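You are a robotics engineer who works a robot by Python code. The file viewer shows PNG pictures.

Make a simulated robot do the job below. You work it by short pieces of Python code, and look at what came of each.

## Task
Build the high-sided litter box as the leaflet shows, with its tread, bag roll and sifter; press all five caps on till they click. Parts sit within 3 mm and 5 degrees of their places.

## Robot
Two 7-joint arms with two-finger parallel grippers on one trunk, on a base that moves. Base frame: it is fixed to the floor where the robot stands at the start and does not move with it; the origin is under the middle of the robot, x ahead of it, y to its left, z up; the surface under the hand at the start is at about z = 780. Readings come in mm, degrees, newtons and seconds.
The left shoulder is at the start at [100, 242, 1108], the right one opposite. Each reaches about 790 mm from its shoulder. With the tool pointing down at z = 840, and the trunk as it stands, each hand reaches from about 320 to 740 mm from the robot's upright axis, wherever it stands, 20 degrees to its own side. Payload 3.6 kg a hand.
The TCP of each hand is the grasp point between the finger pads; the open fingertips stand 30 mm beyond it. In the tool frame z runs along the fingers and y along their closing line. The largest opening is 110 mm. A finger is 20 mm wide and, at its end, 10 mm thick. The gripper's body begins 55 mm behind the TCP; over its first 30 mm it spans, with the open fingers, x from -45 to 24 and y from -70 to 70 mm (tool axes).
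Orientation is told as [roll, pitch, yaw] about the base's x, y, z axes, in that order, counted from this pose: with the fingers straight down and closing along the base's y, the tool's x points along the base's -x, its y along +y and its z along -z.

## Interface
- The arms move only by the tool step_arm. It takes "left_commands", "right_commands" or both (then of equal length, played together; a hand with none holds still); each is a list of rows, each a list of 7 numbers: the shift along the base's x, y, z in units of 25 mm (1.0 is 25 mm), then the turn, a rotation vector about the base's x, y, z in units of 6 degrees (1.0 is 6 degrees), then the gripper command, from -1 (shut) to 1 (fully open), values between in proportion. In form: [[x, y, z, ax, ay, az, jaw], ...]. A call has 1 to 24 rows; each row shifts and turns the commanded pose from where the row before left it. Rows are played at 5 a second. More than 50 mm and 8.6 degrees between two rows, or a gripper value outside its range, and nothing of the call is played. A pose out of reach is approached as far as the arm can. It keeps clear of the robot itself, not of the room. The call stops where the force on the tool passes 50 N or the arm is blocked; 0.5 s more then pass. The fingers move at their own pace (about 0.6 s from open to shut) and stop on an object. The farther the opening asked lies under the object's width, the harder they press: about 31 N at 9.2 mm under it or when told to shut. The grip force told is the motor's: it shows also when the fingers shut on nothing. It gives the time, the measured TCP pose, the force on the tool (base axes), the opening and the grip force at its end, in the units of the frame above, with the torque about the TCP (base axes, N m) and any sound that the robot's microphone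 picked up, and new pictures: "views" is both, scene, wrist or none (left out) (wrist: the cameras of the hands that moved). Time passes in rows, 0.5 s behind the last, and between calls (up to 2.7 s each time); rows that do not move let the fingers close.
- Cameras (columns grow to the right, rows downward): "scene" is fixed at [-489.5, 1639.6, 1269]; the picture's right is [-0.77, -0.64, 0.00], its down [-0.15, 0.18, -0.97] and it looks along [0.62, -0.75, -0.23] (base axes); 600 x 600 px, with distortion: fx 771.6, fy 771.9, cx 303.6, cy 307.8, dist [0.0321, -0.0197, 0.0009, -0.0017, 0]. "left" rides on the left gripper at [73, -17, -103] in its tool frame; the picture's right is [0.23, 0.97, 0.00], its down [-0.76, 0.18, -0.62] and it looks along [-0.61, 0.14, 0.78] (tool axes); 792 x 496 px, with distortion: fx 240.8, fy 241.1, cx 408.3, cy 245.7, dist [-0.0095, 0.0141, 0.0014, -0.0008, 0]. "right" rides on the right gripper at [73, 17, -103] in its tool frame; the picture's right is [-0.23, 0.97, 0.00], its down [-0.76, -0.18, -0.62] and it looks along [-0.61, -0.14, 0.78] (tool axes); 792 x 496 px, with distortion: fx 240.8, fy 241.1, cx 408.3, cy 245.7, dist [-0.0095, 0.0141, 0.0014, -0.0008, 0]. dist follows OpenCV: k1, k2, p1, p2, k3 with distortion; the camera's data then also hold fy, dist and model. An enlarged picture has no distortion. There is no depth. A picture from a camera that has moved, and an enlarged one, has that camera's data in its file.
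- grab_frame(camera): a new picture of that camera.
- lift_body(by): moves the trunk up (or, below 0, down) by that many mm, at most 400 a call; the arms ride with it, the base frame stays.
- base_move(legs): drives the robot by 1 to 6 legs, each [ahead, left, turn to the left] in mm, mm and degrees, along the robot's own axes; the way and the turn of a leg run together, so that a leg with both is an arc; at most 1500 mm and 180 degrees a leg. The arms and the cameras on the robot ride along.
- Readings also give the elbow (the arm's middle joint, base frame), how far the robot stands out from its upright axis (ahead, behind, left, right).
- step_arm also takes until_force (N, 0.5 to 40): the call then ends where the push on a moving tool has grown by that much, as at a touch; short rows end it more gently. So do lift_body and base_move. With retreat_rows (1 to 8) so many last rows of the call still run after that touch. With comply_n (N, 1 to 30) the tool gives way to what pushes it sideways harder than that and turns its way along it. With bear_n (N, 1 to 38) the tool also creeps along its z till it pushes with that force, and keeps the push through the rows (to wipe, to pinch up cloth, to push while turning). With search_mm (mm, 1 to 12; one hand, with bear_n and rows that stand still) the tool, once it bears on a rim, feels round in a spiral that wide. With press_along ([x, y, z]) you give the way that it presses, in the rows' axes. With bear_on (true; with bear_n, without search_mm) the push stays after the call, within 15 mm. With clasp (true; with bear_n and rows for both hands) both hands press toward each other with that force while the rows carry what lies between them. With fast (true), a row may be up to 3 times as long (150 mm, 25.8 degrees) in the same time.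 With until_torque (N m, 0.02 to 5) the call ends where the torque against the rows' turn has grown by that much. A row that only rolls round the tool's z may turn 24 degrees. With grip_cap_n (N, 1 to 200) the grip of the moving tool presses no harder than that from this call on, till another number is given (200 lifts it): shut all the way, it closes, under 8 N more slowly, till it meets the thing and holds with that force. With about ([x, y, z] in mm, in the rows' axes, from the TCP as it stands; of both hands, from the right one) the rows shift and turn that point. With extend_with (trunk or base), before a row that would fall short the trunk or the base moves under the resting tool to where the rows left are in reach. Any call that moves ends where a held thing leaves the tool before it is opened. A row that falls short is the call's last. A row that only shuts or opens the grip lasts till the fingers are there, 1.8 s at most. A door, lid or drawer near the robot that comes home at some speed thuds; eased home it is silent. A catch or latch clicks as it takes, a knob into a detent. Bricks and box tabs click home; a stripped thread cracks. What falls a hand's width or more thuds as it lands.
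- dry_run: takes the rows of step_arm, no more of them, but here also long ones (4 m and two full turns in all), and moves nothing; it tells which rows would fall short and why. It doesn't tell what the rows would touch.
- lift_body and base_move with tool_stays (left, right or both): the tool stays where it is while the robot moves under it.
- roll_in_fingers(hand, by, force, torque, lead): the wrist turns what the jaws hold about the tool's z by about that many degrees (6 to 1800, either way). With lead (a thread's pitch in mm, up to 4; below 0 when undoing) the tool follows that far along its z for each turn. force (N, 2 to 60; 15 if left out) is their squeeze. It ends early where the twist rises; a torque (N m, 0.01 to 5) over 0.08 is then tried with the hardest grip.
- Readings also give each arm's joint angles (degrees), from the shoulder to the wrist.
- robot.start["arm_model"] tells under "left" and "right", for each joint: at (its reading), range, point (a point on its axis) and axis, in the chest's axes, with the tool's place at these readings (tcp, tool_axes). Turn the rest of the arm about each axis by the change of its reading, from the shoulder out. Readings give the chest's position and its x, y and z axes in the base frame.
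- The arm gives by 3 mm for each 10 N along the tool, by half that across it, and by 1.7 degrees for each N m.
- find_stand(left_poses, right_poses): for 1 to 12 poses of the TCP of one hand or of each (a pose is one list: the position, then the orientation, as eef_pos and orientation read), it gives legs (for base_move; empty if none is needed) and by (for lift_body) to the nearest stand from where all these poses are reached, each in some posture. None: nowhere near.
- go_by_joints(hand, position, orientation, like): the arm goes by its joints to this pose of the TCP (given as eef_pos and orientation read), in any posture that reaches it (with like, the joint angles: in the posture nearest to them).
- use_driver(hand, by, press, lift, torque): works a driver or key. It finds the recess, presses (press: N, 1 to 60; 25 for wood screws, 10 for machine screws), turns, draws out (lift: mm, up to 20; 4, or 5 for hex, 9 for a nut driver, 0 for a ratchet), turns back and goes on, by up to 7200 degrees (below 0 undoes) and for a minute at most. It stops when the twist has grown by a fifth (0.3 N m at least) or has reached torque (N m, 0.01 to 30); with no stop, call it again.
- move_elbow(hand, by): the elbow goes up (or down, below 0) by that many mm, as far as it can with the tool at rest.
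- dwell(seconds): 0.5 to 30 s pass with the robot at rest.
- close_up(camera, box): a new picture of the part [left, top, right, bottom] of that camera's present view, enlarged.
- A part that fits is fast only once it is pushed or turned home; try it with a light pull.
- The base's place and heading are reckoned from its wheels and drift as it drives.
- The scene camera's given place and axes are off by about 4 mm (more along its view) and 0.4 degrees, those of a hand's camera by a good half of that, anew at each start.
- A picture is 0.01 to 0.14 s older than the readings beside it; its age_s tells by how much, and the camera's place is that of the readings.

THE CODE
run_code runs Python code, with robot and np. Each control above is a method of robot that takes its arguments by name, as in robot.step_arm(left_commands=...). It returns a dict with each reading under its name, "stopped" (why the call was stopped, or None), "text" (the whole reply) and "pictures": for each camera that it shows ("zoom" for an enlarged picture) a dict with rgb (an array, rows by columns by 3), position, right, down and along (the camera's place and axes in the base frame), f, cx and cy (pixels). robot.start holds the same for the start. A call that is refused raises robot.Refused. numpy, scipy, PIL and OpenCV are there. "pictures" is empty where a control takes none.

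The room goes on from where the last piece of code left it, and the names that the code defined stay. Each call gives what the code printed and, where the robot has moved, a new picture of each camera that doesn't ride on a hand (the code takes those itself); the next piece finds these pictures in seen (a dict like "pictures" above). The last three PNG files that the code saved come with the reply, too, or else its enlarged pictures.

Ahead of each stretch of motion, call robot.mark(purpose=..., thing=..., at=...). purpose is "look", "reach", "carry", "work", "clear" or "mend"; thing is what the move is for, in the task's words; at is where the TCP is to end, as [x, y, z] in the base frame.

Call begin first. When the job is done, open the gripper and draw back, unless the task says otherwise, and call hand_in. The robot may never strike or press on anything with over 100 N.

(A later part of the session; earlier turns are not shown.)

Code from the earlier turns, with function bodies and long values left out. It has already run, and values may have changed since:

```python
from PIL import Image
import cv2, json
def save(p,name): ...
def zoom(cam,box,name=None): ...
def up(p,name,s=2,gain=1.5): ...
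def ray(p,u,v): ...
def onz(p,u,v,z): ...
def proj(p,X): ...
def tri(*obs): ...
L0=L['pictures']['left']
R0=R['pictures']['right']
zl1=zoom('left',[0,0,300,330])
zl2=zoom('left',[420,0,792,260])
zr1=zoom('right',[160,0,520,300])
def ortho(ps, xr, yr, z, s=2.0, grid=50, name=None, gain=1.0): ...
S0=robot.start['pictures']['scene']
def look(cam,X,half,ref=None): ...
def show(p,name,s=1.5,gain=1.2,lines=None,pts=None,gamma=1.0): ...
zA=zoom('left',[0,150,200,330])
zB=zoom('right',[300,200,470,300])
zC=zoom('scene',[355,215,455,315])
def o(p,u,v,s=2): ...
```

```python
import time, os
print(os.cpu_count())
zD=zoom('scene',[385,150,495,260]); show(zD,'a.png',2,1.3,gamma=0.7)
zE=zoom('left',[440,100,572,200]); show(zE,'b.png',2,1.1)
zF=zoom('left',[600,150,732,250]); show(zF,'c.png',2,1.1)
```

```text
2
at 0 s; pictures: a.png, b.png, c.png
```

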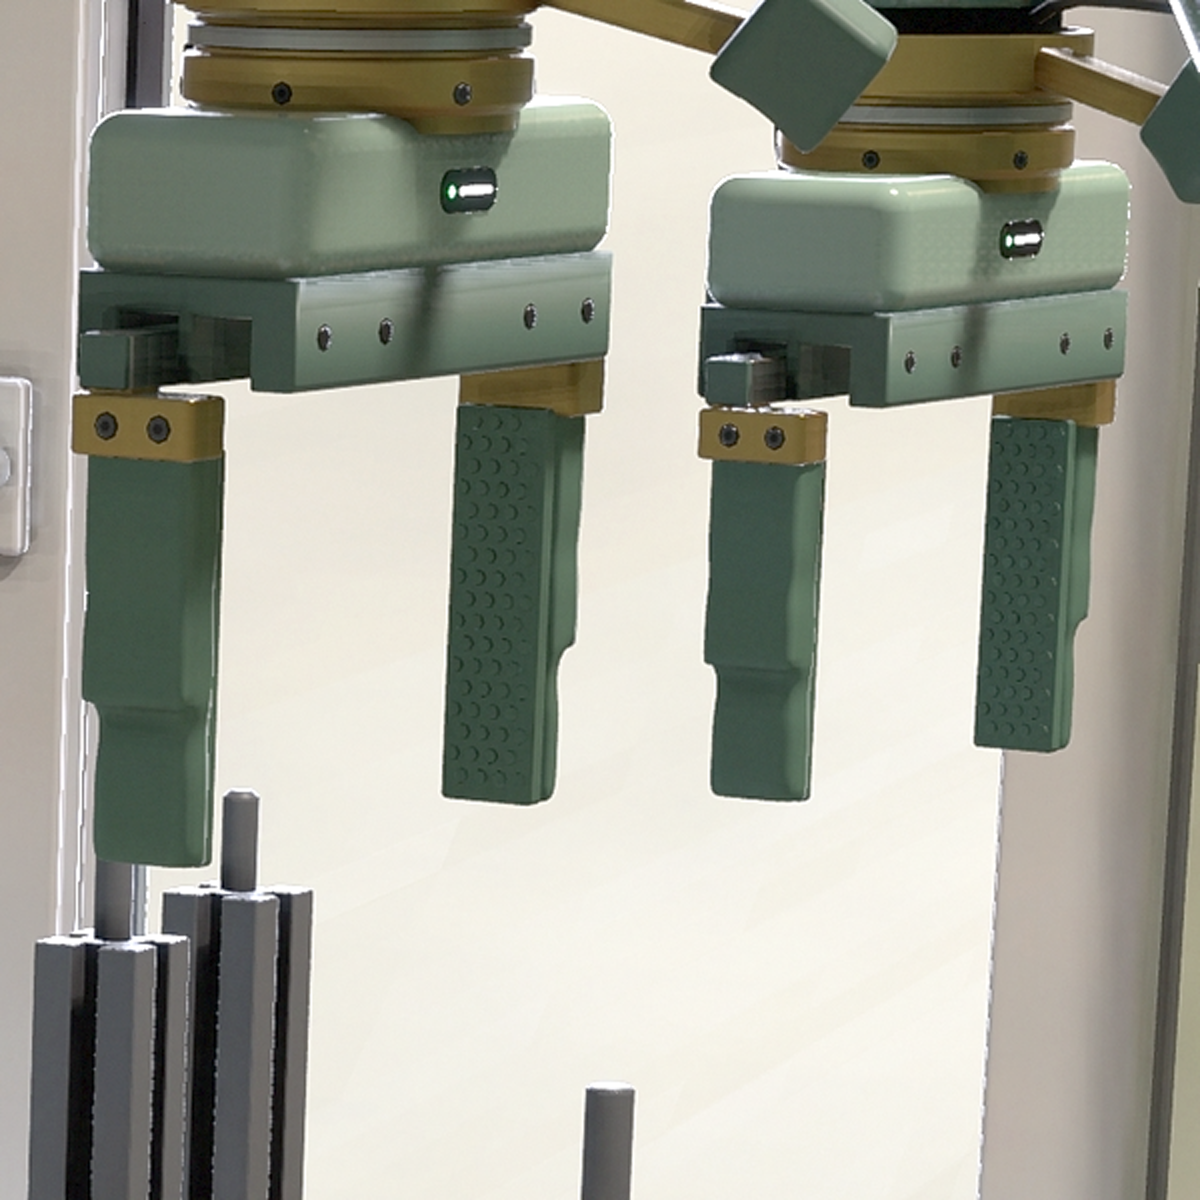

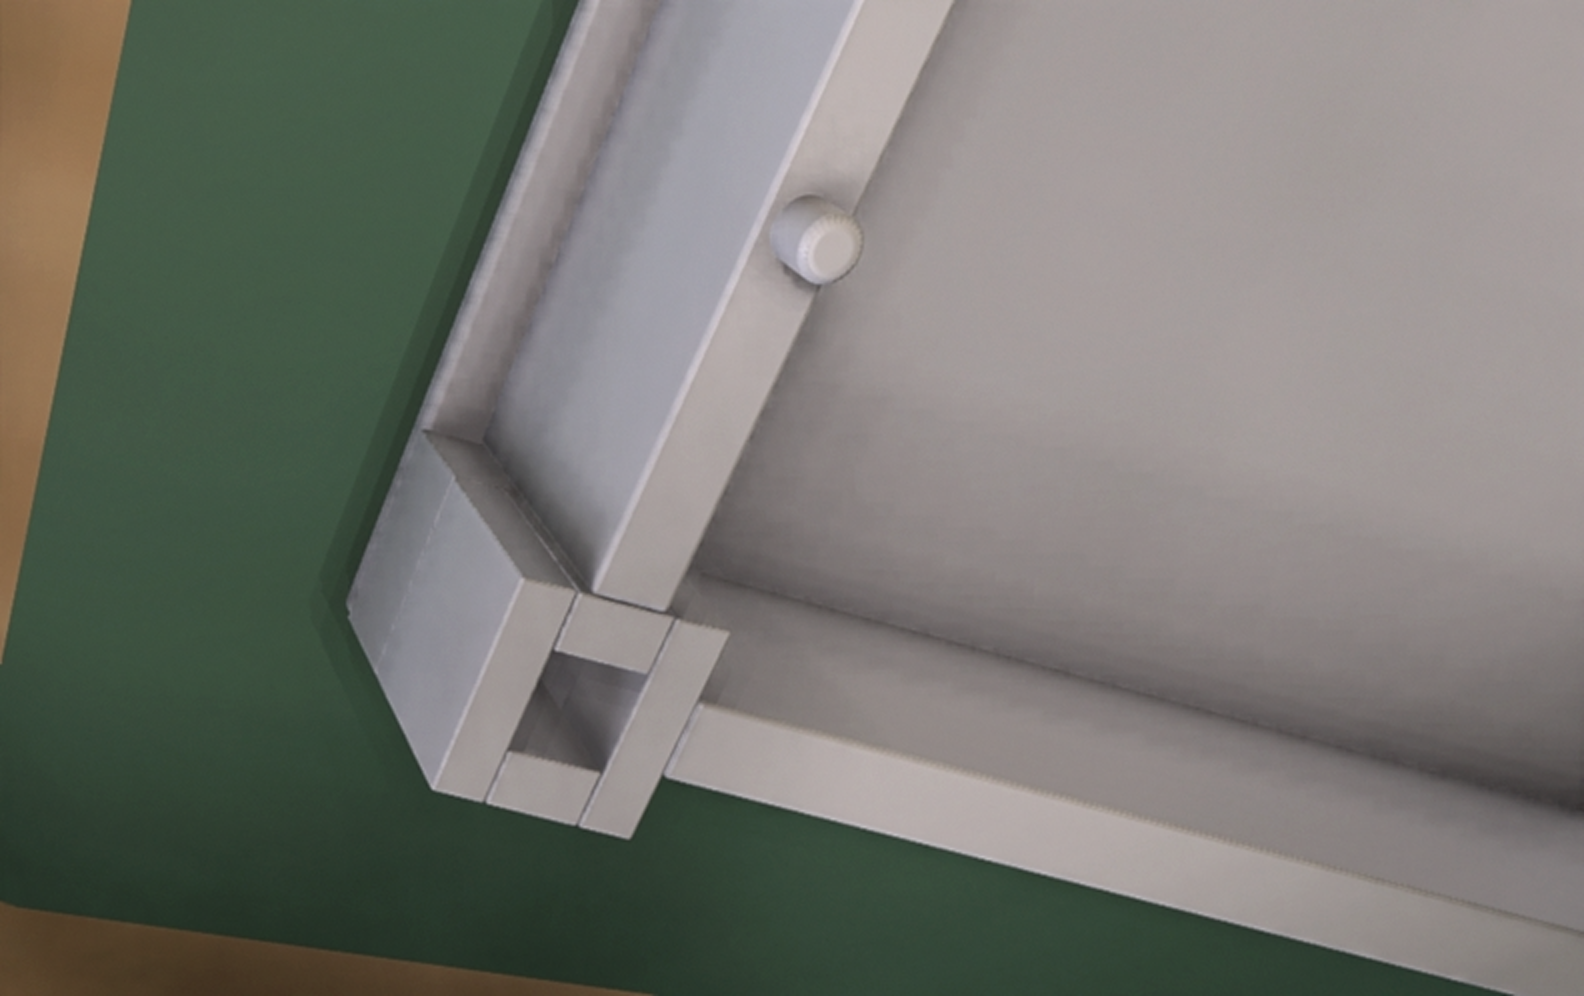

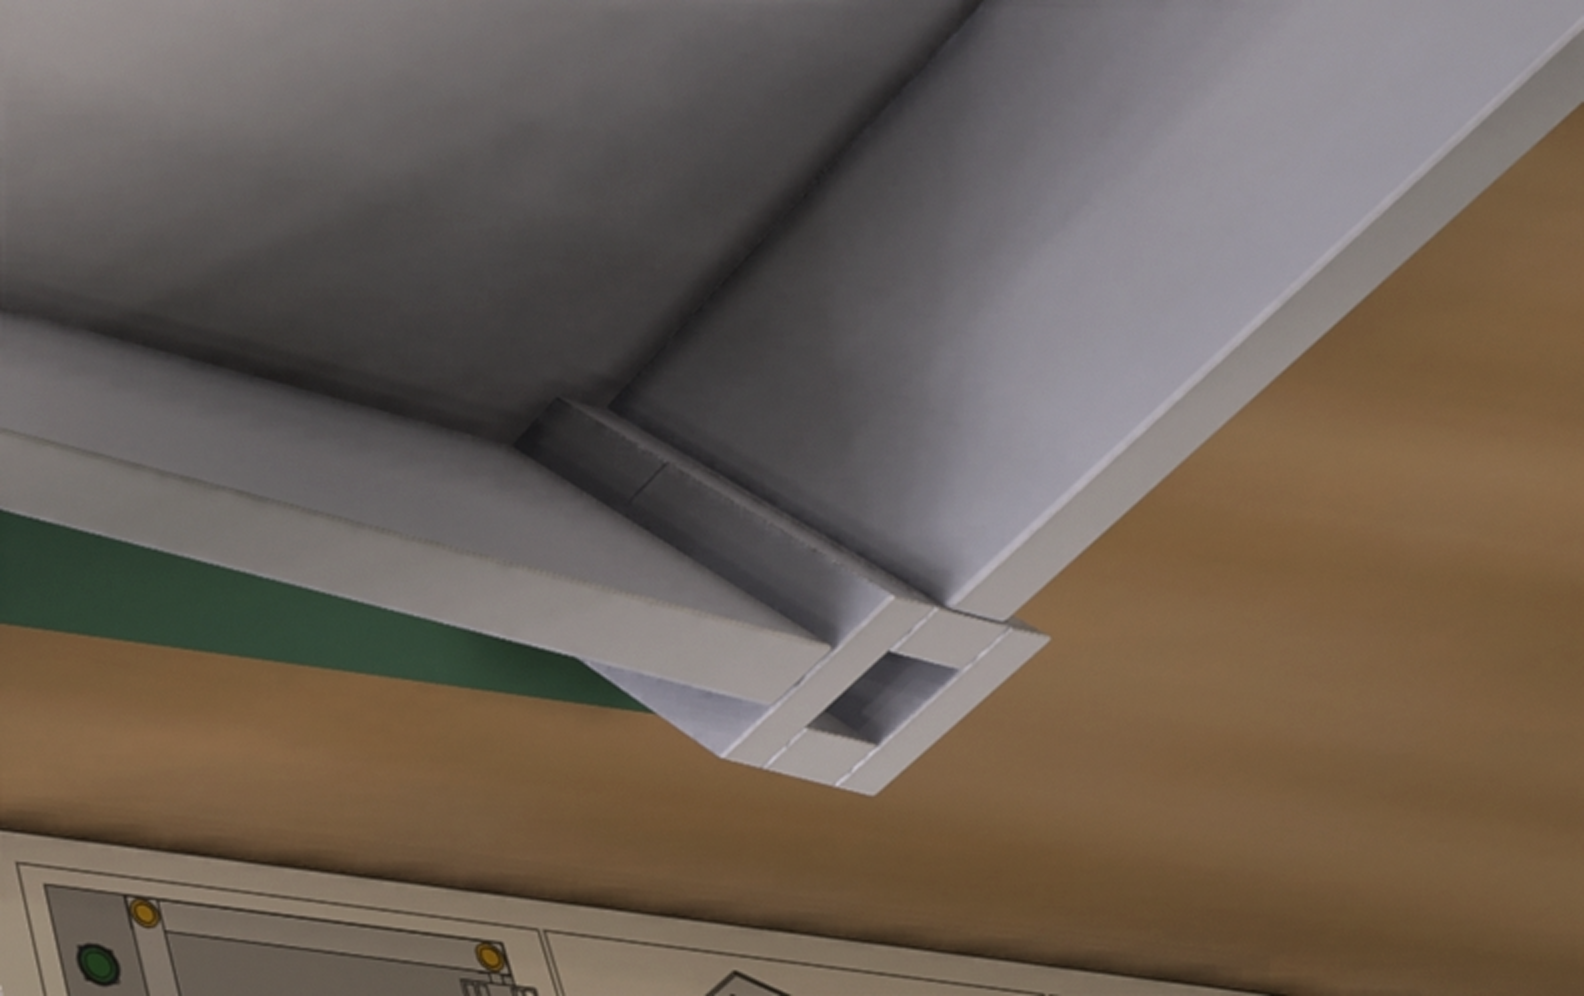

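```python
lib=r'''
import numpy as np, cv2
from PIL import Image
from scipy.spatial.transform import Rotation as Rot
from scipy.optimize import least_squares
from scipy.ndimage import map_coordinates
def Rx(a): a=np.radians(a);c,s=np.cos(a),np.sin(a);return np.array([[1,0,0],[0,c,-s],[0,s,c]])
def Ry(a): a=np.radians(a);c,s=np.cos(a),np.sin(a);return np.array([[c,0,s],[0,1,0],[-s,0,c]])
def Rz(a): a=np.radians(a);c,s=np.cos(a),np.sin(a);return np.array([[c,-s,0],[s,c,0],[0,0,1]])
def RV(v):
    v=np.radians(np.asarray(v,float)); return cv2.Rodrigues(v)[0]
def toRV(R): return np.degrees(Rot.from_matrix(R).as_rotvec())
def TT(p=(0,0,0),R=None):
    T=np.eye(4);T[:3,3]=p
    if R is not None:T[:3,:3]=R
    return T
def inv(T): return TT(-T[:3,:3].T@T[:3,3],T[:3,:3].T)
def ap(T,X): return np.asarray(X,float)@T[:3,:3].T+T[:3,3]
RDOWN=np.diag([-1.,1,-1])
def ori2R(o): return Rz(o[2])@Ry(o[1])@Rx(o[0])@RDOWN
def R2ori(R): return Rot.from_matrix(R@RDOWN).as_euler('xyz',degrees=True)
PAR={};PRI={}
def par(n,v,s=None):
    PAR[n]=float(v); PRI[n]=(float(v),s)
def pars(pre,**k):
    for n,v in k.items():
        if isinstance(v,tuple): par(pre+'.'+n,*v)
        else: par(pre+'.'+n,v)
def names(pre,*ks):
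    return [pre+'.'+k for k in ks] if ks else [n for n in PAR if n.startswith(pre+'.')]
def pr(ns,P=None):
    P=P or PAR; print(', '.join('%s %.2f'%(n,P[n]) for n in ns))
def six(P,pre):
    if pre+'.x' not in P: return np.eye(4)
    return TT([P[pre+'.x'],P[pre+'.y'],P[pre+'.z']],RV([P[pre+'.rx'],P[pre+'.ry'],P[pre+'.rz']]))
def mk6(pre,s,sr,v=(0,0,0,0,0,0)):
    for k,a,b in zip(('x','y','z','rx','ry','rz'),v,(s,s,s,sr,sr,sr)): par(pre+'.'+k,a,b)
STAND={}
def standT(P,k):   # reckoned frame -> world
    if k is None or ('st%d.x'%k) not in P: return np.eye(4)
    c=np.array([*STAND[k],0.]);R=Rz(P['st%d.a'%k])
    return TT(c-R@c+[P['st%d.x'%k],P['st%d.y'%k],0],R)
def camT(P,p):
    T=TT(p['position'],np.array([p['right'],p['down'],p['along']],float).T) if 'Tn' not in p else p['Tn']
    T=T@six(P,'c'+p['cam'])
    if p['cam']!='scene':
        if p.get('pid') and p['pid']+'.x' in P:
            Tt=p['tool']; T=Tt@six(P,p['pid'])@inv(Tt)@T
        T=standT(P,p.get('stand'))@T
    return T
def toolT(P,p):
    return standT(P,p.get('stand'))@p['tool']@six(P,p.get('pid') or 'none')
def projT(p,T,X):
    D=(np.asarray(X,float)-T[:3,3])@T[:3,:3]; a=np.maximum(D[...,2],1e-3); x=D[...,0]/a;y=D[...,1]/a
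    if p.get('dist') is not None:
        k1,k2,p1,p2,k3=p['dist']; r2=x*x+y*y; s=1+k1*r2+k2*r2*r2+k3*r2**3
        x,y=x*s+2*p1*x*y+p2*(r2+2*x*x), y*s+p1*(r2+2*y*y)+2*p2*x*y
    return np.stack([x*p['f']+p['cx'], y*p.get('fy',p['f'])+p['cy']],-1)
def cor(p,P=None):
    T=camT(P or PAR,p); q=dict(p); q['position']=T[:3,3];q['right']=T[:3,0];q['down']=T[:3,1];q['along']=T[:3,2]; return q
def box(T,lo,hi,e=True,occ=True): return dict(k='box',T=T,lo=np.array(lo,float),hi=np.array(hi,float),e=e,occ=occ)
def cyl(T,r,z0,z1,e=True,occ=True,c=(1,1)): return dict(k='cyl',T=T,r=r,z0=z0,z1=z1,e=e,occ=occ,c=c)
def circ(T,r,z): return dict(k='circ',T=T,r=r,z=z,e=True,occ=False)
def poly(T,pts,close=True): return dict(k='poly',T=T,pts=np.array(pts,float),close=close,e=True,occ=False)
def rect(T,x0,x1,y0,y1,z): return poly(T,[(x0,y0,z),(x1,y0,z),(x1,y1,z),(x0,y1,z)])
_C=np.array([[i,j,k] for i in(0,1) for j in(0,1) for k in(0,1)])
_E=np.array([(a,b) for a in range(8) for b in range(a+1,8) if np.abs(_C[a]-_C[b]).sum()==1])
_A=np.linspace(0,2*np.pi,25); _K=1/np.cos(np.pi/24)
def _circ(r,z):
    q=np.stack([r*_K*np.cos(_A),r*_K*np.sin(_A),np.full(25,z)],-1); return np.stack([q[:-1],q[1:]],1)
def edges(prims,o):
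    out=[];mid=[]
    for m in prims:
        if not m['e']: continue
        if m['k']=='box': s=(m['lo']+_C*(m['hi']-m['lo']))[_E]; f=[0]*12
        elif m['k']=='poly':
            q=m['pts']; s=np.stack([q,np.roll(q,-1,0)],1); s=s if m['close'] else s[:-1]; f=[0]*len(s)
        elif m['k']=='circ': s=_circ(m['r'],m['z']); f=[1]*24
        else:
            c=ap(inv(m['T']),o); d=np.hypot(c[0],c[1]); a0=np.arctan2(c[1],c[0]); da=np.arccos(min(1,m['r']/max(d,1e-6))); r=m['r']
            s=[np.array([[[r*np.cos(a),r*np.sin(a),m['z0']],[r*np.cos(a),r*np.sin(a),m['z1']]] for a in(a0-da,a0+da)])]; f=[0,0]
            if m['c'][0]: s.append(_circ(r,m['z0']));f+=[1]*24
            if m['c'][1]: s.append(_circ(r,m['z1']));f+=[1]*24
            s=np.concatenate(s)
        out.append(ap(m['T'],s));mid+=f
    return np.concatenate(out),np.array(mid)
def hidden(prims,o,X,eps=0.25):
    h=np.zeros(len(X),bool)
    for m in prims:
        if not m['occ']: continue
        Ti=inv(m['T']);a=ap(Ti,o);D=ap(Ti,X)-a; D=np.where(np.abs(D)<1e-9,1e-9,D)
        if m['k']=='box':
            t1=(m['lo']+eps-a)/D;t2=(m['hi']-eps-a)/D
            tn=np.minimum(t1,t2).max(1);tf=np.maximum(t1,t2).min(1)
        else:
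            r=m['r']-eps;A=D[:,0]**2+D[:,1]**2;B=a[0]*D[:,0]+a[1]*D[:,1];C=a[0]**2+a[1]**2-r*r;dd=B*B-A*C;sq=np.sqrt(np.maximum(dd,0))
            t1=(m['z0']+eps-a[2])/D[:,2];t2=(m['z1']-eps-a[2])/D[:,2]
            tn=np.maximum((-B-sq)/A,np.minimum(t1,t2));tf=np.where(dd>0,np.minimum((-B+sq)/A,np.maximum(t1,t2)),-1)
        h|=(tn<tf)&(tn<1)&(tf>0)
    return h
def gripper(P,p):
    if p['cam']=='scene': return []
    T=toolT(P,p);w=p['open']/2
    g=[box(T,(-46,-71,-130),(25,71,-54),e=False)]
    for s in(1,-1):
        g+=[box(T,(-11,min(s*(w-.5),s*(w+11.5)),-56),(11,max(s*(w-.5),s*(w+11.5)),31),e=False),
            box(T,(-13,min(s*(w+3),s*(w+19)),-56),(13,max(s*(w+3),s*(w+19)),4),e=False),
            box(T,(-16,min(s*(w-6),s*(w+22)),-56),(16,max(s*(w-6),s*(w+22)),-42),e=False)]
    return g
def samples(P,model,p,step=7,grip=True):
    T=camT(P,p);o=T[:3,3];prims=model(P,p);S,mid=edges(prims,o);H,W=p['rgb'].shape[:2]
    Z=((S-o)@T[:3,2]); Lm=np.linalg.norm(S[:,1]-S[:,0],axis=1)
    n=np.clip(Lm*p['f']/np.maximum(Z.mean(1),30)/step,1,400).astype(int); n[mid==1]=1
    idx=np.repeat(np.arange(len(S)),n); t=np.concatenate([(np.arange(k)+.5)/k for k in n])
    X=S[idx,0]+t[:,None]*(S[idx,1]-S[idx,0]); uv=projT(p,T,X)
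    D=(X-o)@T[:3,:3]
    ok=(D[:,2]>20)&(uv[:,0]>3)&(uv[:,0]<W-4)&(uv[:,1]>3)&(uv[:,1]<H-4)
    idx,t,X,uv=idx[ok],t[ok],X[ok],uv[ok]
    ok=~hidden(prims+(gripper(P,p) if grip else []),o,X)
    idx,t,X,uv=idx[ok],t[ok],X[ok],uv[ok]
    d=S[idx,1]-S[idx,0];d/=np.linalg.norm(d,axis=1)[:,None]+1e-9
    tg=projT(p,T,X+0.3*d)-uv;tg/=np.linalg.norm(tg,axis=1)[:,None]+1e-12
    sc=p['f']/((X-o)@T[:3,2])
    return idx,t,uv,tg,sc
def measure(P,model,p,rmm,thr=2.0,step=7,grip=True):
    idx,t,uv,tg,sc=samples(P,model,p,step,grip)
    if len(idx)==0: return None
    if '_g' not in p: p['_g']=cv2.GaussianBlur((255*(p['rgb']/255.)**0.7).astype(np.float32),(0,0),0.8)
    n=np.stack([-tg[:,1],tg[:,0]],1); r=np.maximum(rmm*sc,1.5); K=int(np.ceil(min(r.max(),60)*2))+2; s=np.arange(-K,K+1)*.5
    pr_=0
    for a in(-2,-1,0,1,2):
        Q=(uv[:,None]+s[None,:,None]*n[:,None]+a*tg[:,None]).astype(np.float32)
        pr_=pr_+cv2.remap(p['_g'],Q[...,0],Q[...,1],cv2.INTER_LINEAR,borderMode=cv2.BORDER_REPLICATE)/5
    g=np.zeros(pr_.shape[:2]);g[:,1:-1]=np.linalg.norm(pr_[:,2:]-pr_[:,:-2],axis=2)/1.732
    pk=np.zeros_like(g,bool);pk[:,2:-2]=(g[:,2:-2]>=g[:,1:-3])&(g[:,2:-2]>g[:,3:-1])
    sco=np.where(pk&(np.abs(s)[None]<=r[:,None])&(g>thr),np.sqrt(g)*np.exp(-.5*(s[None]/(0.8*r[:,None]))**2),0)
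    j=sco.argmax(1);i=np.arange(len(j));ok=sco[i,j]>0;j=np.clip(j,1,len(s)-2)
    a,b,c=g[i,j-1],g[i,j],g[i,j+1];off=s[j]+.5*np.clip(.5*(a-c)/np.minimum(a-2*b+c,-1e-6),-1,1)
    w=np.sqrt(np.clip(b/12,0,1))
    sig=np.hypot(0.5,0.2*sc)
    return dict(idx=idx[ok],t=t[ok],q=(uv+off[:,None]*n)[ok],n=n[ok],w=(w/sig)[ok],sc=sc[ok],N=len(ok))
def fit(model,pics,free,rs=(3,2,1.2,0.8),ptobs=None,thr=2.0,step=7,verbose=True,grip=True,wt=0.3):
    free=list(free);x=np.array([PAR[n] for n in free]);mu=np.array([PRI[n][0] for n in free]);sg=np.array([PRI[n][1] or 20. for n in free])
    def mk(x): P=dict(PAR);P.update(zip(free,x));return P
    for rmm in rs:
        P=mk(x);M=[(p,measure(P,model,p,rmm,thr,step,grip)) for p in pics];M=[(p,m) for p,m in M if m is not None and len(m['idx'])]
        def er(P):
            out=[]
            for p,m in M:
                T=camT(P,p);S,_=edges(model(P,p),T[:3,3]);X=S[m['idx'],0]+m['t'][:,None]*(S[m['idx'],1]-S[m['idx'],0])
                out.append(((projT(p,T,X)-m['q'])*m['n']).sum(1))
            return out
        W0=np.concatenate([m['w'] for p,m in M]) if M else np.zeros(0)
        def f(x):
            P=mk(x);e=np.concatenate(er(P))*W0 if M else np.zeros(0)
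            return np.concatenate([e,ptobs(P) if ptobs else [],(x-mu)/sg])
        ne=len(W0)
        for it in range(2):
            r=f(x);J=np.stack([(f(x+1e-3*np.eye(len(x))[k])-r)/1e-3 for k in range(len(x))],1);dx=np.zeros(len(x))
            for k in range(8):
                w=np.ones(len(r));c=max(1.0,rmm*(1.5 if k<2 else 0.8));w[:ne]=wt/np.sqrt(1+((r+J@dx)[:ne]/c)**2)
                dx=np.linalg.lstsq(J*w[:,None],-r*w,rcond=None)[0]
            x=x+dx
    PAR.update(zip(free,map(float,x)))
    sd=np.sqrt(np.diag(np.linalg.pinv((J*w[:,None]).T@(J*w[:,None]))))
    if verbose:
        print('  '+', '.join('%s %.2f(%.2f)'%(n,v,s) for n,v,s in zip(free,x,sd)))
        print('  med|res| mm:',['%.2f/%d/%d'%(np.median(np.abs(e/m['sc'])),len(e),m['N']) for e,(p,m) in zip(er(PAR),M)])
    return dict(zip(free,sd))
def render(p,model=None,s=1.5,gain=1.15,gamma=0.8,grip=True,step=4,crop=None):
    im=np.clip(255*(p['rgb']/255.)**gamma*gain,0,255).astype(np.uint8)
    im=cv2.resize(im,None,fx=s,fy=s,interpolation=cv2.INTER_CUBIC if s>1 else cv2.INTER_AREA)
    if model is not None:
        idx,t,uv,tg,sc=samples(PAR,model,p,step,grip)
        for q in (uv+.5)*s-.5: cv2.circle(im,(int(round(q[0]*16)),int(round(q[1]*16))),12,(255,0,0),-1,cv2.LINE_AA,4)
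    return im
def ov(ps,model,name,s=1.0,cols=2,**k):
    if isinstance(ps,dict): ps=[ps]
    ims=[render(p,model,s,**k) for p in ps];h=max(i.shape[0] for i in ims);w=max(i.shape[1] for i in ims);cols=min(cols,len(ims))
    out=np.zeros((h*(-(-len(ims)//cols)),w*cols,3),np.uint8)
    for k_,i in enumerate(ims): out[h*(k_//cols):h*(k_//cols)+i.shape[0],w*(k_%cols):w*(k_%cols)+i.shape[1]]=i
    Image.fromarray(out).save(name)
'''
open('lib.py','w').write(lib); exec(lib)
mk6('cleft',2,0.25);mk6('cright',2,0.25);mk6('cscene',4,0.4)
ST=dict(robot.start); CUR={'stand':0}; STAND[0]=(0,0)
def Ttool(h,s=None):
    s=s or ST; return TT(s[h+'_eef_pos'],ori2R(s[h+'_orientation']))
def tag(p,cam):
    p['cam']=cam
    Rm=np.array([p['right'],p['down'],p['along']],float).T; U,_,Vt=np.linalg.svd(Rm); p['Tn']=TT(p['position'],U@Vt)
    if cam!='scene':
        p['stand']=CUR['stand']; p['tool']=Ttool(cam); p['open']=ST[cam+'_opening']
    return p
for p,c in ((L0,'left'),(R0,'right'),(S0,'scene'),(zl1,'left'),(zl2,'left'),(zr1,'right'),(zA,'left'),(zB,'right'),(zC,'scene'),(zD,'scene'),(zE,'left'),(zF,'left')): tag(p,c)
def zoom(cam,box,name=None): return tag(robot.close_up(camera=cam,box=[float(b) for b in box])['pictures']['zoom'],cam)
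print(inv(L0['tool'])@L0['Tn']); print(inv(R0['tool'])@R0['Tn'])
print(ST['left_eef_pos'],ST['left_orientation'],type(ST['left_eef_pos']))
zG=zoom('scene',[195,300,395,500]); zH=zoom('scene',[400,240,550,390]); zI=zoom('scene',[300,210,450,360])
# first bundle: points only
TIE=[[o(zA,728,390),o(zB,862,482),o(zC,707,850)],[o(zA,540,368),o(zB,598,547),o(zC,808,807)],[o(zA,343,345),o(zB,347,610),o(zC,915,770)],
[o(zA,755,86),o(zC,1016,1023)],[o(zA,338,80),o(zB,308,181),o(zC,1180,921)],[o(zA,738,938),o(zC,262,221)],
[o(zA,803,491),o(zB,764,676)],[o(zA,541,494),o(zB,414,812)],[o(zA,390,427),o(zB,262,762)],
[o(zE,578,710),o(zI,540,965),o(zG,1037,185)],[o(zF,884,698),o(zG,339,417)],[o(zE,830,246),o(zI,758,961)],[o(zF,1049,637),o(zG,339,431)] ][:-1]
for i,tie in enumerate(TIE):
    X,_=tri(*tie); pars('tie%d'%i,x=(X[0],50),y=(X[1],50),z=(X[2],50))
# finger tips as seen by the scene camera: inner face lower corners of the -y fingers
FT=[('left',(-10,-55,30),o(zD,443,798)),('left',(10,-55,30),o(zD,537,804)),('right',(-10,-55,30),o(zD,974,746)),('right',(10,-55,30),o(zD,1056,752))]
def ptobs0(P):
    r=[]
    for i,tie in enumerate(TIE):
        X=[P['tie%d.%s'%(i,k)] for k in 'xyz']
        for p,u,v in tie: r+=list((projT(p,camT(P,p),X)-[u,v])/1.0)
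    for h,x,(p,u,v) in FT: r+=list((projT(p,camT(P,p),ap(Ttool(h,robot.start),x))-[u,v])/2.)
    return np.array(r)
fr=names('cleft')+names('cright')+names('cscene')+[n for n in PAR if n.startswith('tie')]
sd=fit(None,[],fr,rs=(1,1,1),ptobs=ptobs0,verbose=False)
pr(fr); print(np.round(ptobs0(PAR),1))
```

```text
[[   0.23   -0.76   -0.61   73.73]
 [   0.97    0.18    0.14  -15.97]
 [   0.     -0.62    0.78 -102.8 ]
 [   0.      0.      0.      1.  ]]
[[  -0.23   -0.76   -0.61   72.78]
 [   0.97   -0.18   -0.14   17.62]
 [  -0.     -0.62    0.78 -105.1 ]
 [   0.      0.      0.      1.  ]]
[337.3, 291.5, 1090.0] [0.0, 0.0, 0.1] <class 'list'>
cleft.x 1.62, cleft.y 1.66, cleft.z 0.22, cleft.rx -0.09, cleft.ry -0.06, cleft.rz 0.02, cright.x 0.91, cright.y 1.23, cright.z 2.21, cright.rx -0.12, cright.ry 0.16, cright.rz -0.18, cscene.x -0.57, cscene.y 0.98, cscene.z 1.35, cscene.rx -0.28, cscene.ry -0.33, cscene.rz -0.15, tie0.x 595.27, tie0.y -128.74, tie0.z 833.11, tie1.x 600.65, tie1.y -183.38, tie1.z 832.89, tie2.x 604.96, tie2.y -238.24, tie2.z 832.91, tie3.x 496.13, tie3.y -98.41, tie3.z 812.67, tie4.x 520.78, tie4.y -214.52, tie4.z 812.29, tie5.x 658.18, tie5.y -38.73, tie5.z 979.67, tie6.x 690.12, tie6.y -181.30, tie6.z 779.46, tie7.x 715.41, tie7.y -280.80, tie7.z 779.81, tie8.x 680.09, tie8.y -302.65, tie8.z 791.04, tie9.x 367.04, tie9.y 412.11, tie9.z 860.09, tie10.x 373.18, tie10.y 742.01, tie10.z 860.69, tie11.x 302.10, tie11.y 412.77, tie11.z 872.49
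[-0.2 -0.6 -0.6 -1.1 -1.7 -0.9 -0.2  0.5  0.5  0.5  1.   0.7  0.5  0.6 -0.2  0.   0.7 -0.1  0.1  0.1  0.1  0.  -0.2 -1.2  0.4  0.7 -0.1  0.1  0.1
  0.4  0.2  0.2  0.  -0.3  0.   0.2 -0.   0.5 -0.1 -0.3  0.  -0.1  0.   0.1 -0.  -0.1  0.4 -0.2 -0.7  0.1 -0.  -0.1 -0.1 -0.1  0.1  0.3  0.6  0.2
  0.3 -0.2 -0.4  0.5 -0.2 -0.2 -0.8 -0. ]
at 0 s; pictures: 023_zoom.png, 024_zoom.png, 025_zoom.png
```

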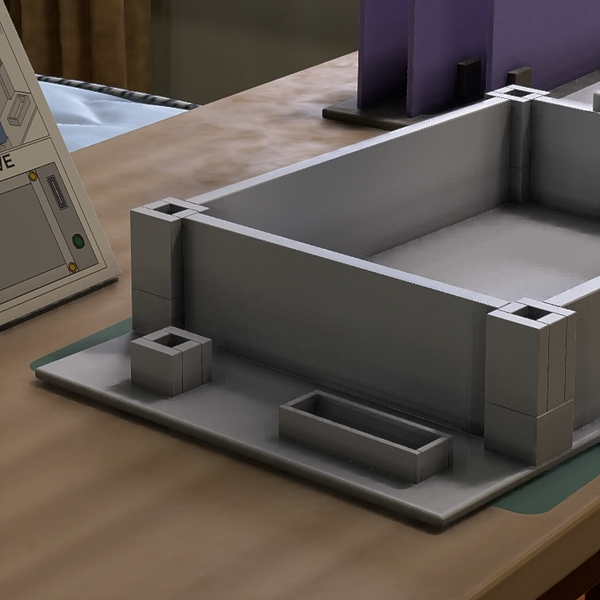

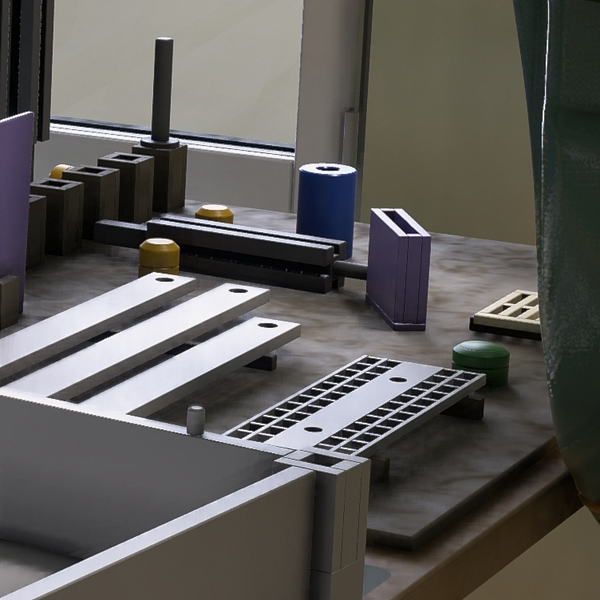

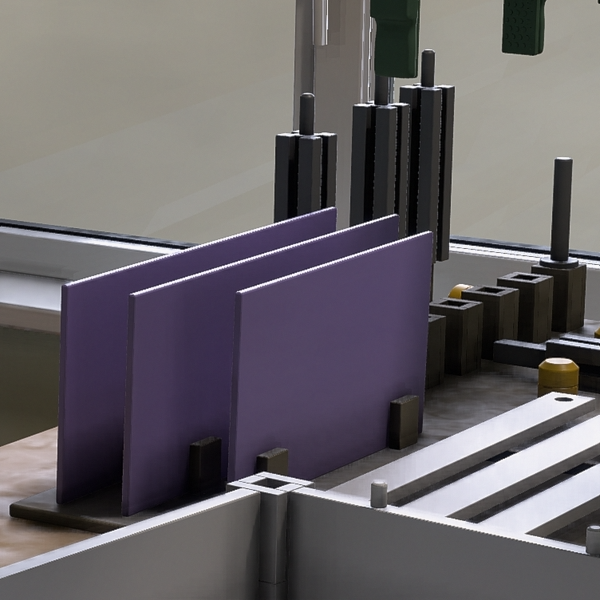

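```python
def Z(p,u,v,z,s=2): return onz(cor(p),(u+.5)/s-.5,(v+.5)/s-.5,z).round(1)
def TR(*obs): return tri(*[(cor(p),u,v) for p,u,v in obs])
print('near sockets',Z(zG,1064,625,860),Z(zH,648,919,860))
print('pin2',Z(zH,392,815,872))
print('plate corners',Z(zG,70,740,786),Z(zG,885,1035,786),Z(zG,885,1053,780))
for z in (806,810,812,814): print(z,'spindle socket',Z(zG,341,680,z),[Z(zG,*q,z) for q in ((263,683),(343,652),(422,676),(345,708))])
print('sp foot',Z(zG,345,793,786),Z(zG,263,762,786))
print('holder pocket foot',[Z(zG,*q,786) for q in ((558,868),(835,968),(906,928))])
for z in (800,802,804): print(z,[Z(zG,*q,z) for q in ((558,812),(636,780),(906,872),(836,908))])
print('sock corners',[Z(zE,*q,860) for q in ((524,580),(728,632),(630,838),(433,790),(555,651),(645,673),(600,771),(509,751))])
print('wall',[Z(zE,*q,860) for q in ((595,592),(666,609),(704,703),(666,774))])
print('table front edge',Z(S0,330,490,780,1),Z(S0,541,355,780,1),Z(zG,1200,980,780),Z(zG,930,1200,780),Z(zH,1130,920,780),Z(zH,790,1200,780))
```

```text
near sockets [123.8 744.8 860. ] [116.4 415.9 860. ]
pin2 [182.1 415.6 872. ]
plate corners [392.4 829.7 786. ] [111.9 832.4 786. ] [113.5 830.  780. ]
806 spindle socket [330.9 786.7 806. ] [array([345.6, 801.8, 806. ]), array([345. , 771.1, 806. ]), array([316.1, 770.4, 806. ]), array([316.1, 800.7, 806. ])]
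810 spindle socket [323.8 794.1 810. ] [array([338.4, 809.1, 810. ]), array([337.8, 778.6, 810. ]), array([309.2, 777.9, 810. ]), array([309.1, 808. , 810. ])]
812 spindle socket [320.3 797.8 812. ] [array([334.7, 812.7, 812. ]), array([334.2, 782.4, 812. ]), array([305.7, 781.7, 812. ]), array([305.7, 811.6, 812. ])]
814 spindle socket [316.7 801.5 814. ] [array([331.1, 816.3, 814. ]), array([330.5, 786.1, 814. ]), array([302.2, 785.5, 814. ]), array([302.2, 815.3, 814. ])]
sp foot [309.3 808.3 786. ] [341. 807. 786.]
holder pocket foot [array([233.9, 808.9, 786. ]), array([143.3, 810.8, 786. ]), array([144. , 781.1, 786. ])]
800 [array([236. , 806.5, 800. ]), array([234.2, 777.7, 800. ]), array([145.4, 779.6, 800. ]), array([145.6, 807.7, 800. ])]
802 [array([232.9, 810.1, 802. ]), array([231.1, 781.3, 802. ]), array([142.7, 783.3, 802. ]), array([142.9, 811.3, 802. ])]
804 [array([229.8, 813.7, 804. ]), array([228., 785., 804.]), array([140. , 786.9, 804. ]), array([140.1, 814.8, 804. ])]
sock corners [array([351.7, 397.2, 860. ]), array([351.9, 427.9, 860. ]), array([383.4, 427.8, 860. ]), array([383.1, 396.5, 860. ]), array([359.9, 405.4, 860. ]), array([359.9, 419.2, 860. ]), array([374.8, 419.1, 860. ]), array([375., 405., 860.])]
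wall [array([350.9, 407.4, 860. ]), array([350.9, 418. , 860. ]), array([362. , 429.3, 860. ]), array([373.1, 428.7, 860. ])]
table front edge [100. 876. 780.] [136.2  93.4 780. ] [ 78.6 748.6 780. ] [ 62.1 881.8 780. ] [135.6  93.4 780. ] [105.3 357.5 780. ]
at 0 s; pictures: none, as the robot has not moved
```

```python
pars('tr',x=245,y=578.5,a=-1.1,A=330,B=250,H=860,w=31,h=15,t=11,zb=786,sx=79,sy=217,sH=810,sw=30,sh=15,hx=-62,hy=215,hl=89,hw=29,hH=801,ht=4,px=60,ye=253)
def trT(P): return TT((P['tr.x'],P['tr.y'],0),Rz(P['tr.a']))
def tray(P,p=None,e=True):
    g=lambda k:P['tr.'+k]; T=trT(P); m=[]; w=g('w')/2;h=g('h')/2;t=g('t')/2;A=g('A')/2;B=g('B')/2;H=g('H');zb=g('zb')
    for sx in(1,-1):
        for sy in(1,-1):
            S=T@TT((sx*B,sy*A,0)); m+=[box(S,(-w,-w,zb),(w,w,H),e),]+([rect(S,-h,h,-h,h,H)] if e else [])
        m.append(box(T,(sx*B-t,-A+w,zb),(sx*B+t,A-w,H),False)); m.append(box(T,(-B+w,sx*A-t,zb),(B-w,sx*A+t,H),False))
        if e:
            for q in(t,-t): m+=[poly(T,[(sx*B+q,-A+w,H),(sx*B+q,A-w,H)],False),poly(T,[(-B+w,sx*A+q,H),(B-w,sx*A+q,H)],False)]
        m.append(cyl(T@TT((sx*g('px'),-A,0)),4.5,H,H+12,e,c=(0,0)))
    S=T@TT((g('sx'),g('sy'),0)); a=g('sw')/2;b=g('sh')/2
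    m+=[box(S,(-a,-a,zb),(a,a,g('sH')),e)]+([rect(S,-b,b,-b,b,g('sH'))] if e else [])
    S=T@TT((g('hx'),g('hy'),0)); a=g('hl')/2;b=g('hw')/2;c=g('ht')
    m+=[box(S,(-a,-b,zb),(a,b,g('hH')),e)]+([rect(S,-a+c,a-c,-b+c,b-c,g('hH'))] if e else [])
    return m
zJ=zoom('scene',[225,355,325,455]); zK=zoom('scene',[310,375,410,475]); zM=zoom('scene',[420,325,520,425]); zN=zoom('scene',[330,305,430,405])
TP=[zE,zF,zl2,zJ,zK,zM,zN]
fit(tray,TP,[n for n in names('tr') if n not in('tr.ye','tr.zb')],rs=(3,2,1.2,0.8))
ov([zJ,zK,zM,zN],tray,'a.png',1.0); ov([zE,zF],tray,'b.png',1.0)
ortho([cor(S0),cor(zG),cor(zH)],(0,450),(-400,1100),780,s=0.9,name='c.png',gain=1.3);
```

```text
tr.x 245.40(0.05), tr.y 578.96(0.06), tr.a -1.08(0.02), tr.A 328.74(0.12), tr.B 250.25(0.08), tr.H 860.05(0.04), tr.w 31.76(0.09), tr.h 15.09(0.22), tr.t 10.75(0.09), tr.sx 72.28(0.46), tr.sy 221.84(0.50), tr.sH 811.87(0.29), tr.sw 27.08(0.25), tr.sh 18.69(0.85), tr.hx -60.54(0.38), tr.hy 214.91(0.41), tr.hl 89.90(0.37), tr.hw 29.18(0.26), tr.hH 801.10(0.23), tr.ht 3.59(0.18), tr.px 59.77(0.24)
  med|res| mm: ['0.18/414/423', '0.29/275/370', '0.34/367/376', '0.06/706/762', '0.11/670/676', '0.08/454/475', '0.17/588/608']
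at 0 s; pictures: a.png, b.png, c.png
```

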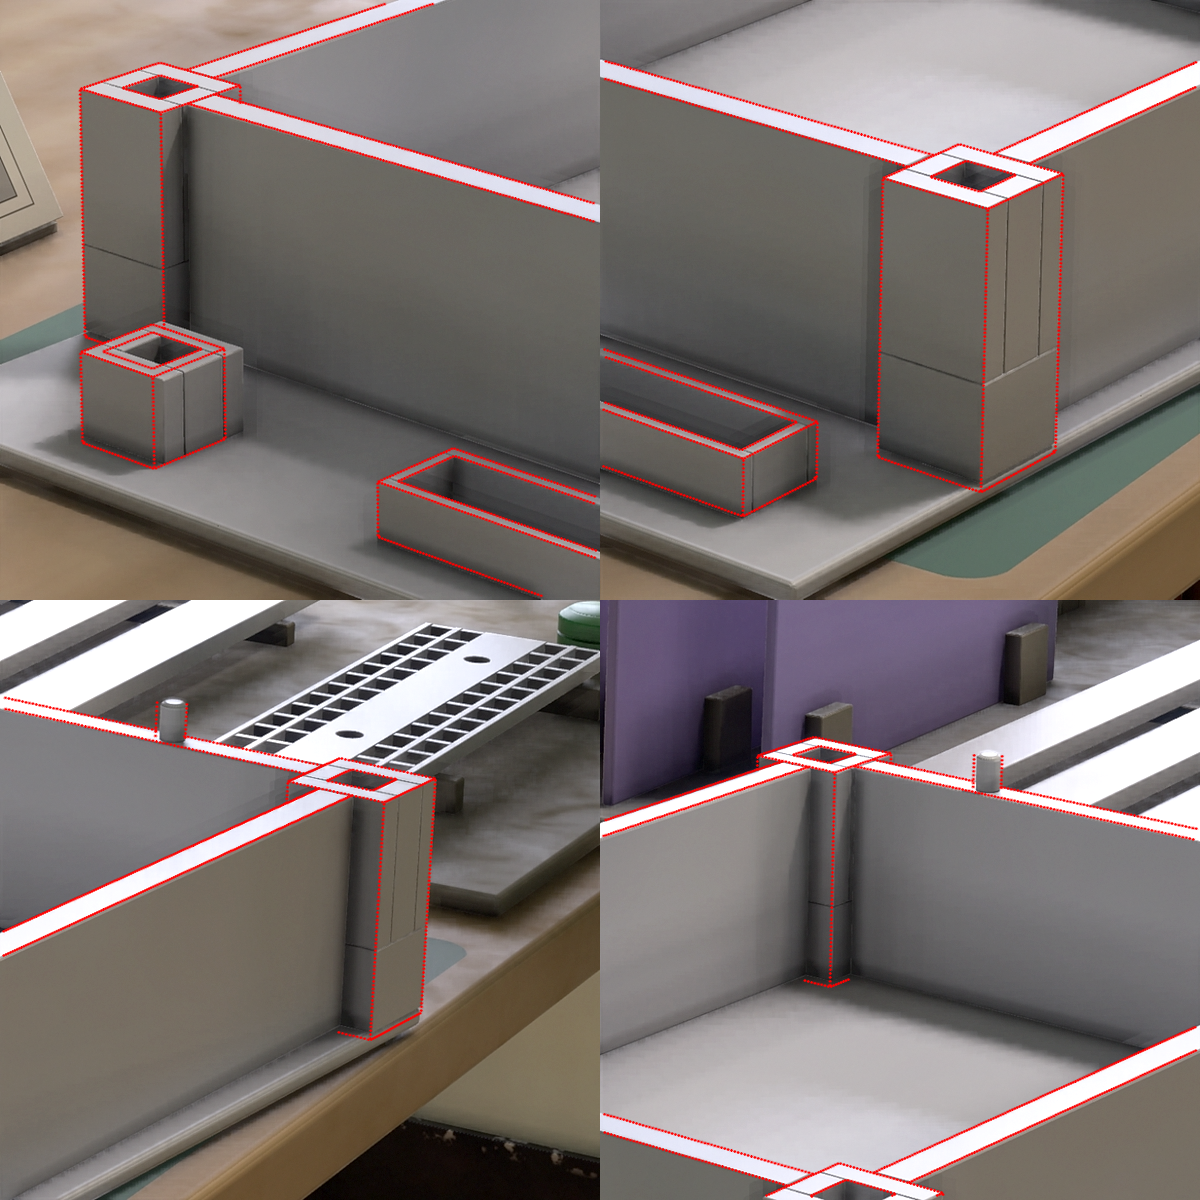

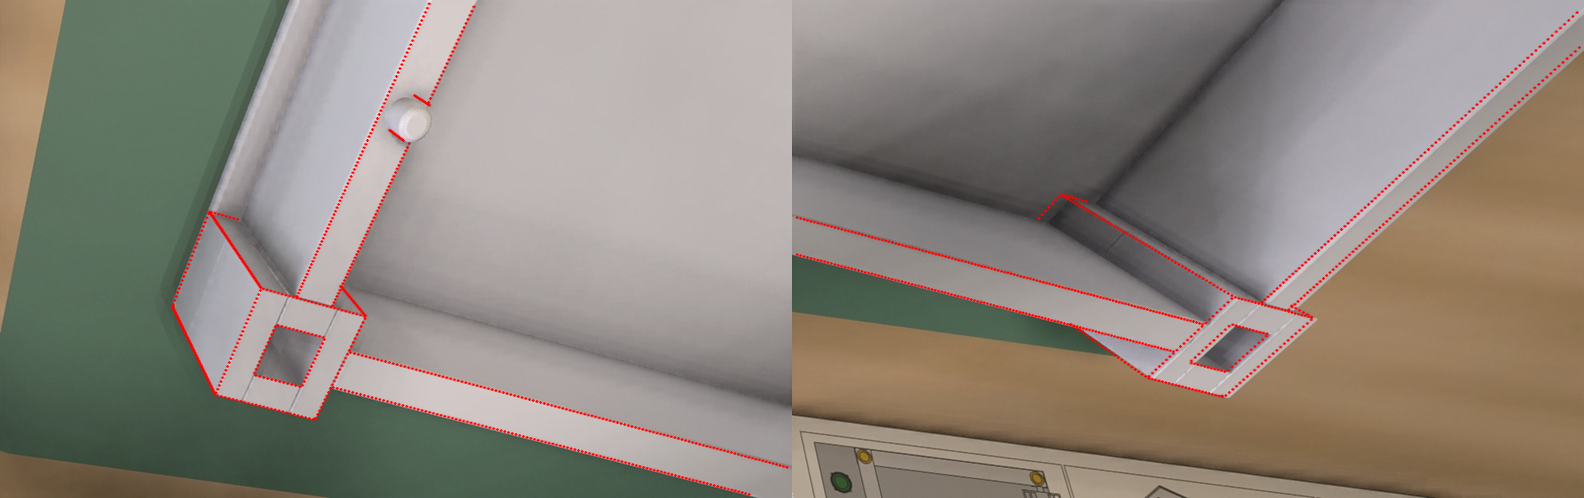

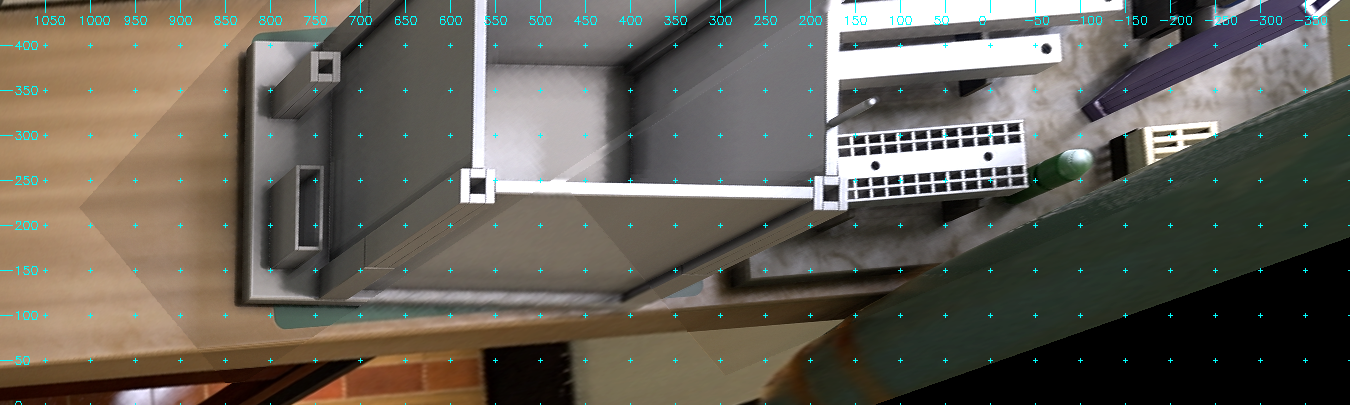

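```python
zR=zoom('scene',[300,0,600,600])
ln=[]
for x in (0,50,100,150): ln.append(((x,0,0),(x,0,1400)))
for z in range(200,1500,100): ln.append(((-100,0,z),(200,0,z)))
show(cor(zR),'a.png',2,1.3,lines=ln,gamma=0.7)
def fs(l=None,r=None):
    k={}
    if l:k['left_poses']=[[float(v) for v in q] for q in l]
    if r:k['right_poses']=[[float(v) for v in q] for q in r]
    x=robot.find_stand(**k); return x['text']
print(fs(r=[[658,-39,930,0,0,0]]))
print(fs(r=[[658,-39,930,0,0,0],[697,-188,930,0,0,0],[722,-288,930,0,0,0],[722,-288,1100,0,0,0]]))
print(fs(l=[[658,-39,930,0,0,0],[697,-188,930,0,0,0],[722,-288,930,0,0,0]]))
S4=[[367,412],[373,742],[124,745],[117,416]]
print(fs(l=[q+[z,0,0,0] for q in S4 for z in (960,1060)]))
print(fs(r=[q+[z,0,0,0] for q in S4 for z in (960,1060)]))
```

```text
legs: [[0.0, 0.0, 30.0]]
by: 0.0
legs: [[0.0, -75.0, 0.0], [0.0, 0.0, 60.0]]
by: 0.0
legs: [[375.0, -600.0, 0.0]]
by: 0.0
legs: [[-225.0, 375.0, 0.0], [0.0, 0.0, -15.0]]
by: 0.0
legs: [[-225.0, 750.0, 0.0], [0.0, 0.0, 15.0]]
by: -100.0
at 0 s; pictures: scene, a.png
```

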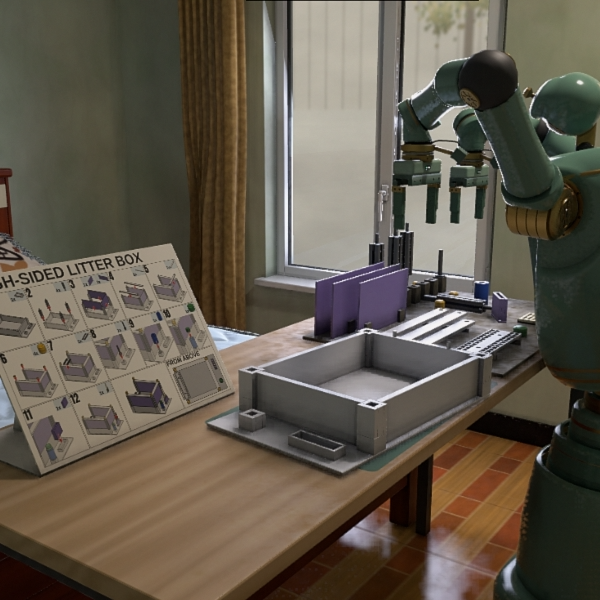

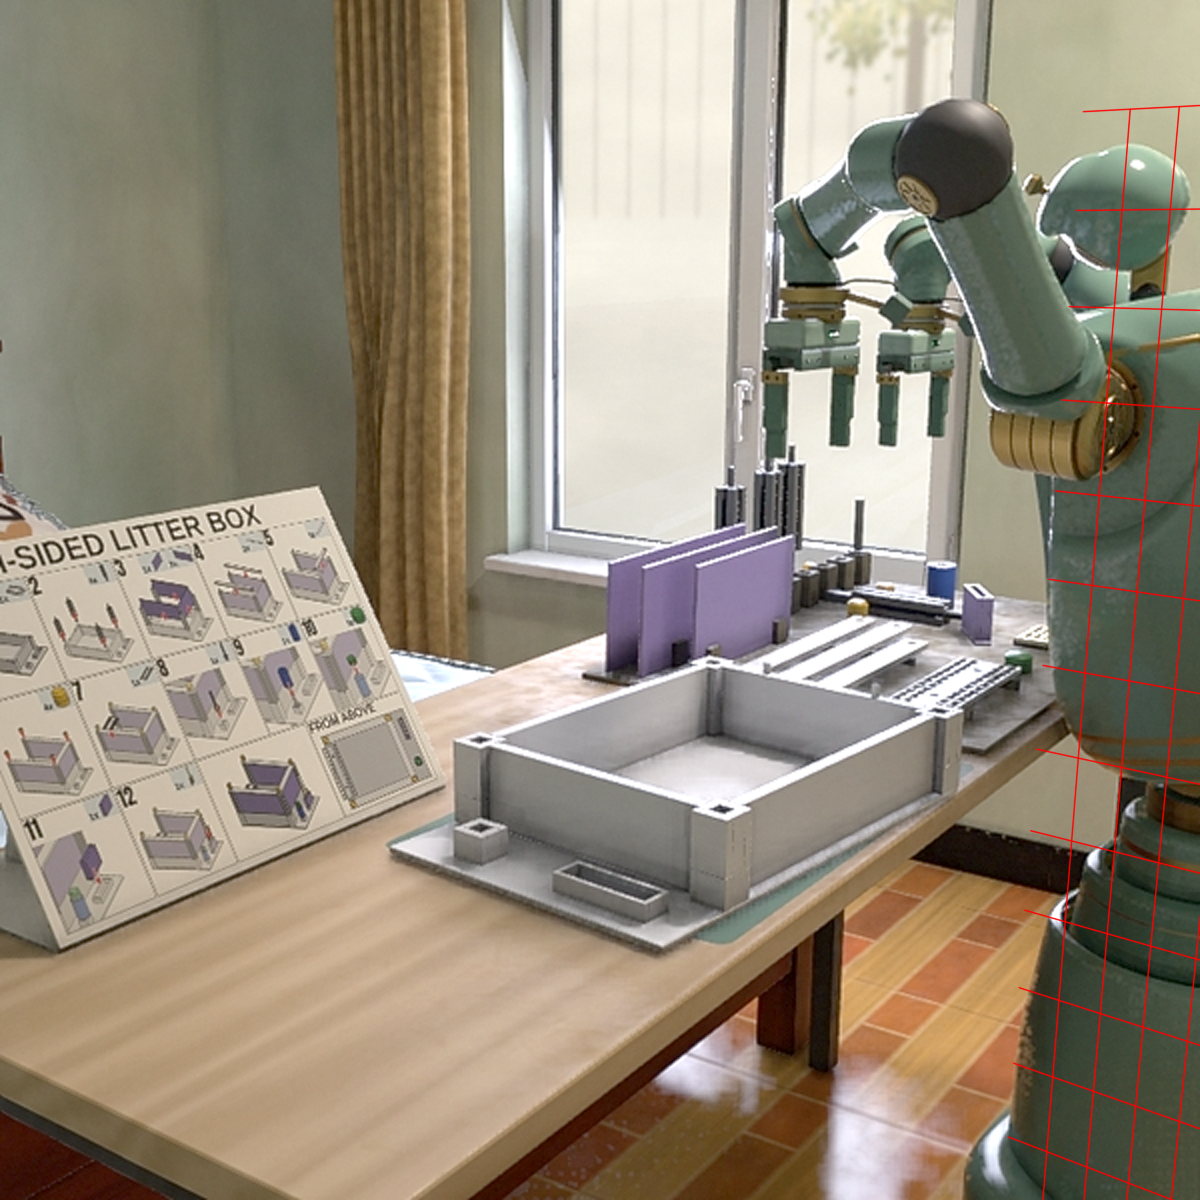

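```python
print('lying post',[Z(zB,*q,816) for q in ((603,150),(660,137),(700,127),(758,115))])
zP=zoom('right',[310,100,420,240]); zQ=zoom('left',[20,50,160,210]); zS=zoom('scene',[415,270,515,330])
pars('po',w=30,g=8,c=14,tw=14,tl=42,bl=130,pl=28,pr=5)
def post(P,T,e=True):
    # origin: the shoulder (underside of the body), z up along the post
    g=lambda k:P['po.'+k]; w=g('w')/2;q=g('g')/2;c=g('c')/2;t=g('tw')/2;m=[]
    for sx in(1,-1):
        for sy in(1,-1):
            m.append(box(T,(min(sx*q,sx*w),min(sy*q,sy*w),0),(max(sx*q,sx*w),max(sy*q,sy*w),g('bl')),e))
    m+=[box(T,(-c,-c,0),(c,c,g('bl')),False),box(T,(-t,-t,-g('tl')),(t,t,0),e),cyl(T,g('pr'),g('bl'),g('bl')+g('pl')-1.5,e,c=(0,0))]
    if e: m.append(circ(T,g('pr')-1.5,g('bl')+g('pl')))
    return m
par('zt',780,1);par('zb',786,1)
pars('p1',x=658,y=-39,a=0);pars('p2',x=697,y=-188,a=0);pars('p3',x=722,y=-288,a=0);pars('p4',x=527,y=-143,a=0)
def pT(P,n):
    if n=='p4': return TT((P['p4.x'],P['p4.y'],P['zb']+P['po.w']/2),Rz(P['p4.a'])@Ry(-90))
    return TT((P[n+'.x'],P[n+'.y'],P['zt']+P['po.tl']),Rz(P[n+'.a']))
def posts(P,p): return sum([post(P,pT(P,n)) for n in('p1','p2','p3','p4')],[])
ov([zA,zB,zP,zQ,zC,zS],posts,'a.png',1.0)
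```

```text
lying post [array([ 524.3, -158.3,  816. ]), array([ 524.1, -147.5,  816. ]), array([ 523.7, -139.9,  816. ]), array([ 523.7, -129.1,  816. ])]
at 0 s; pictures: a.png
```

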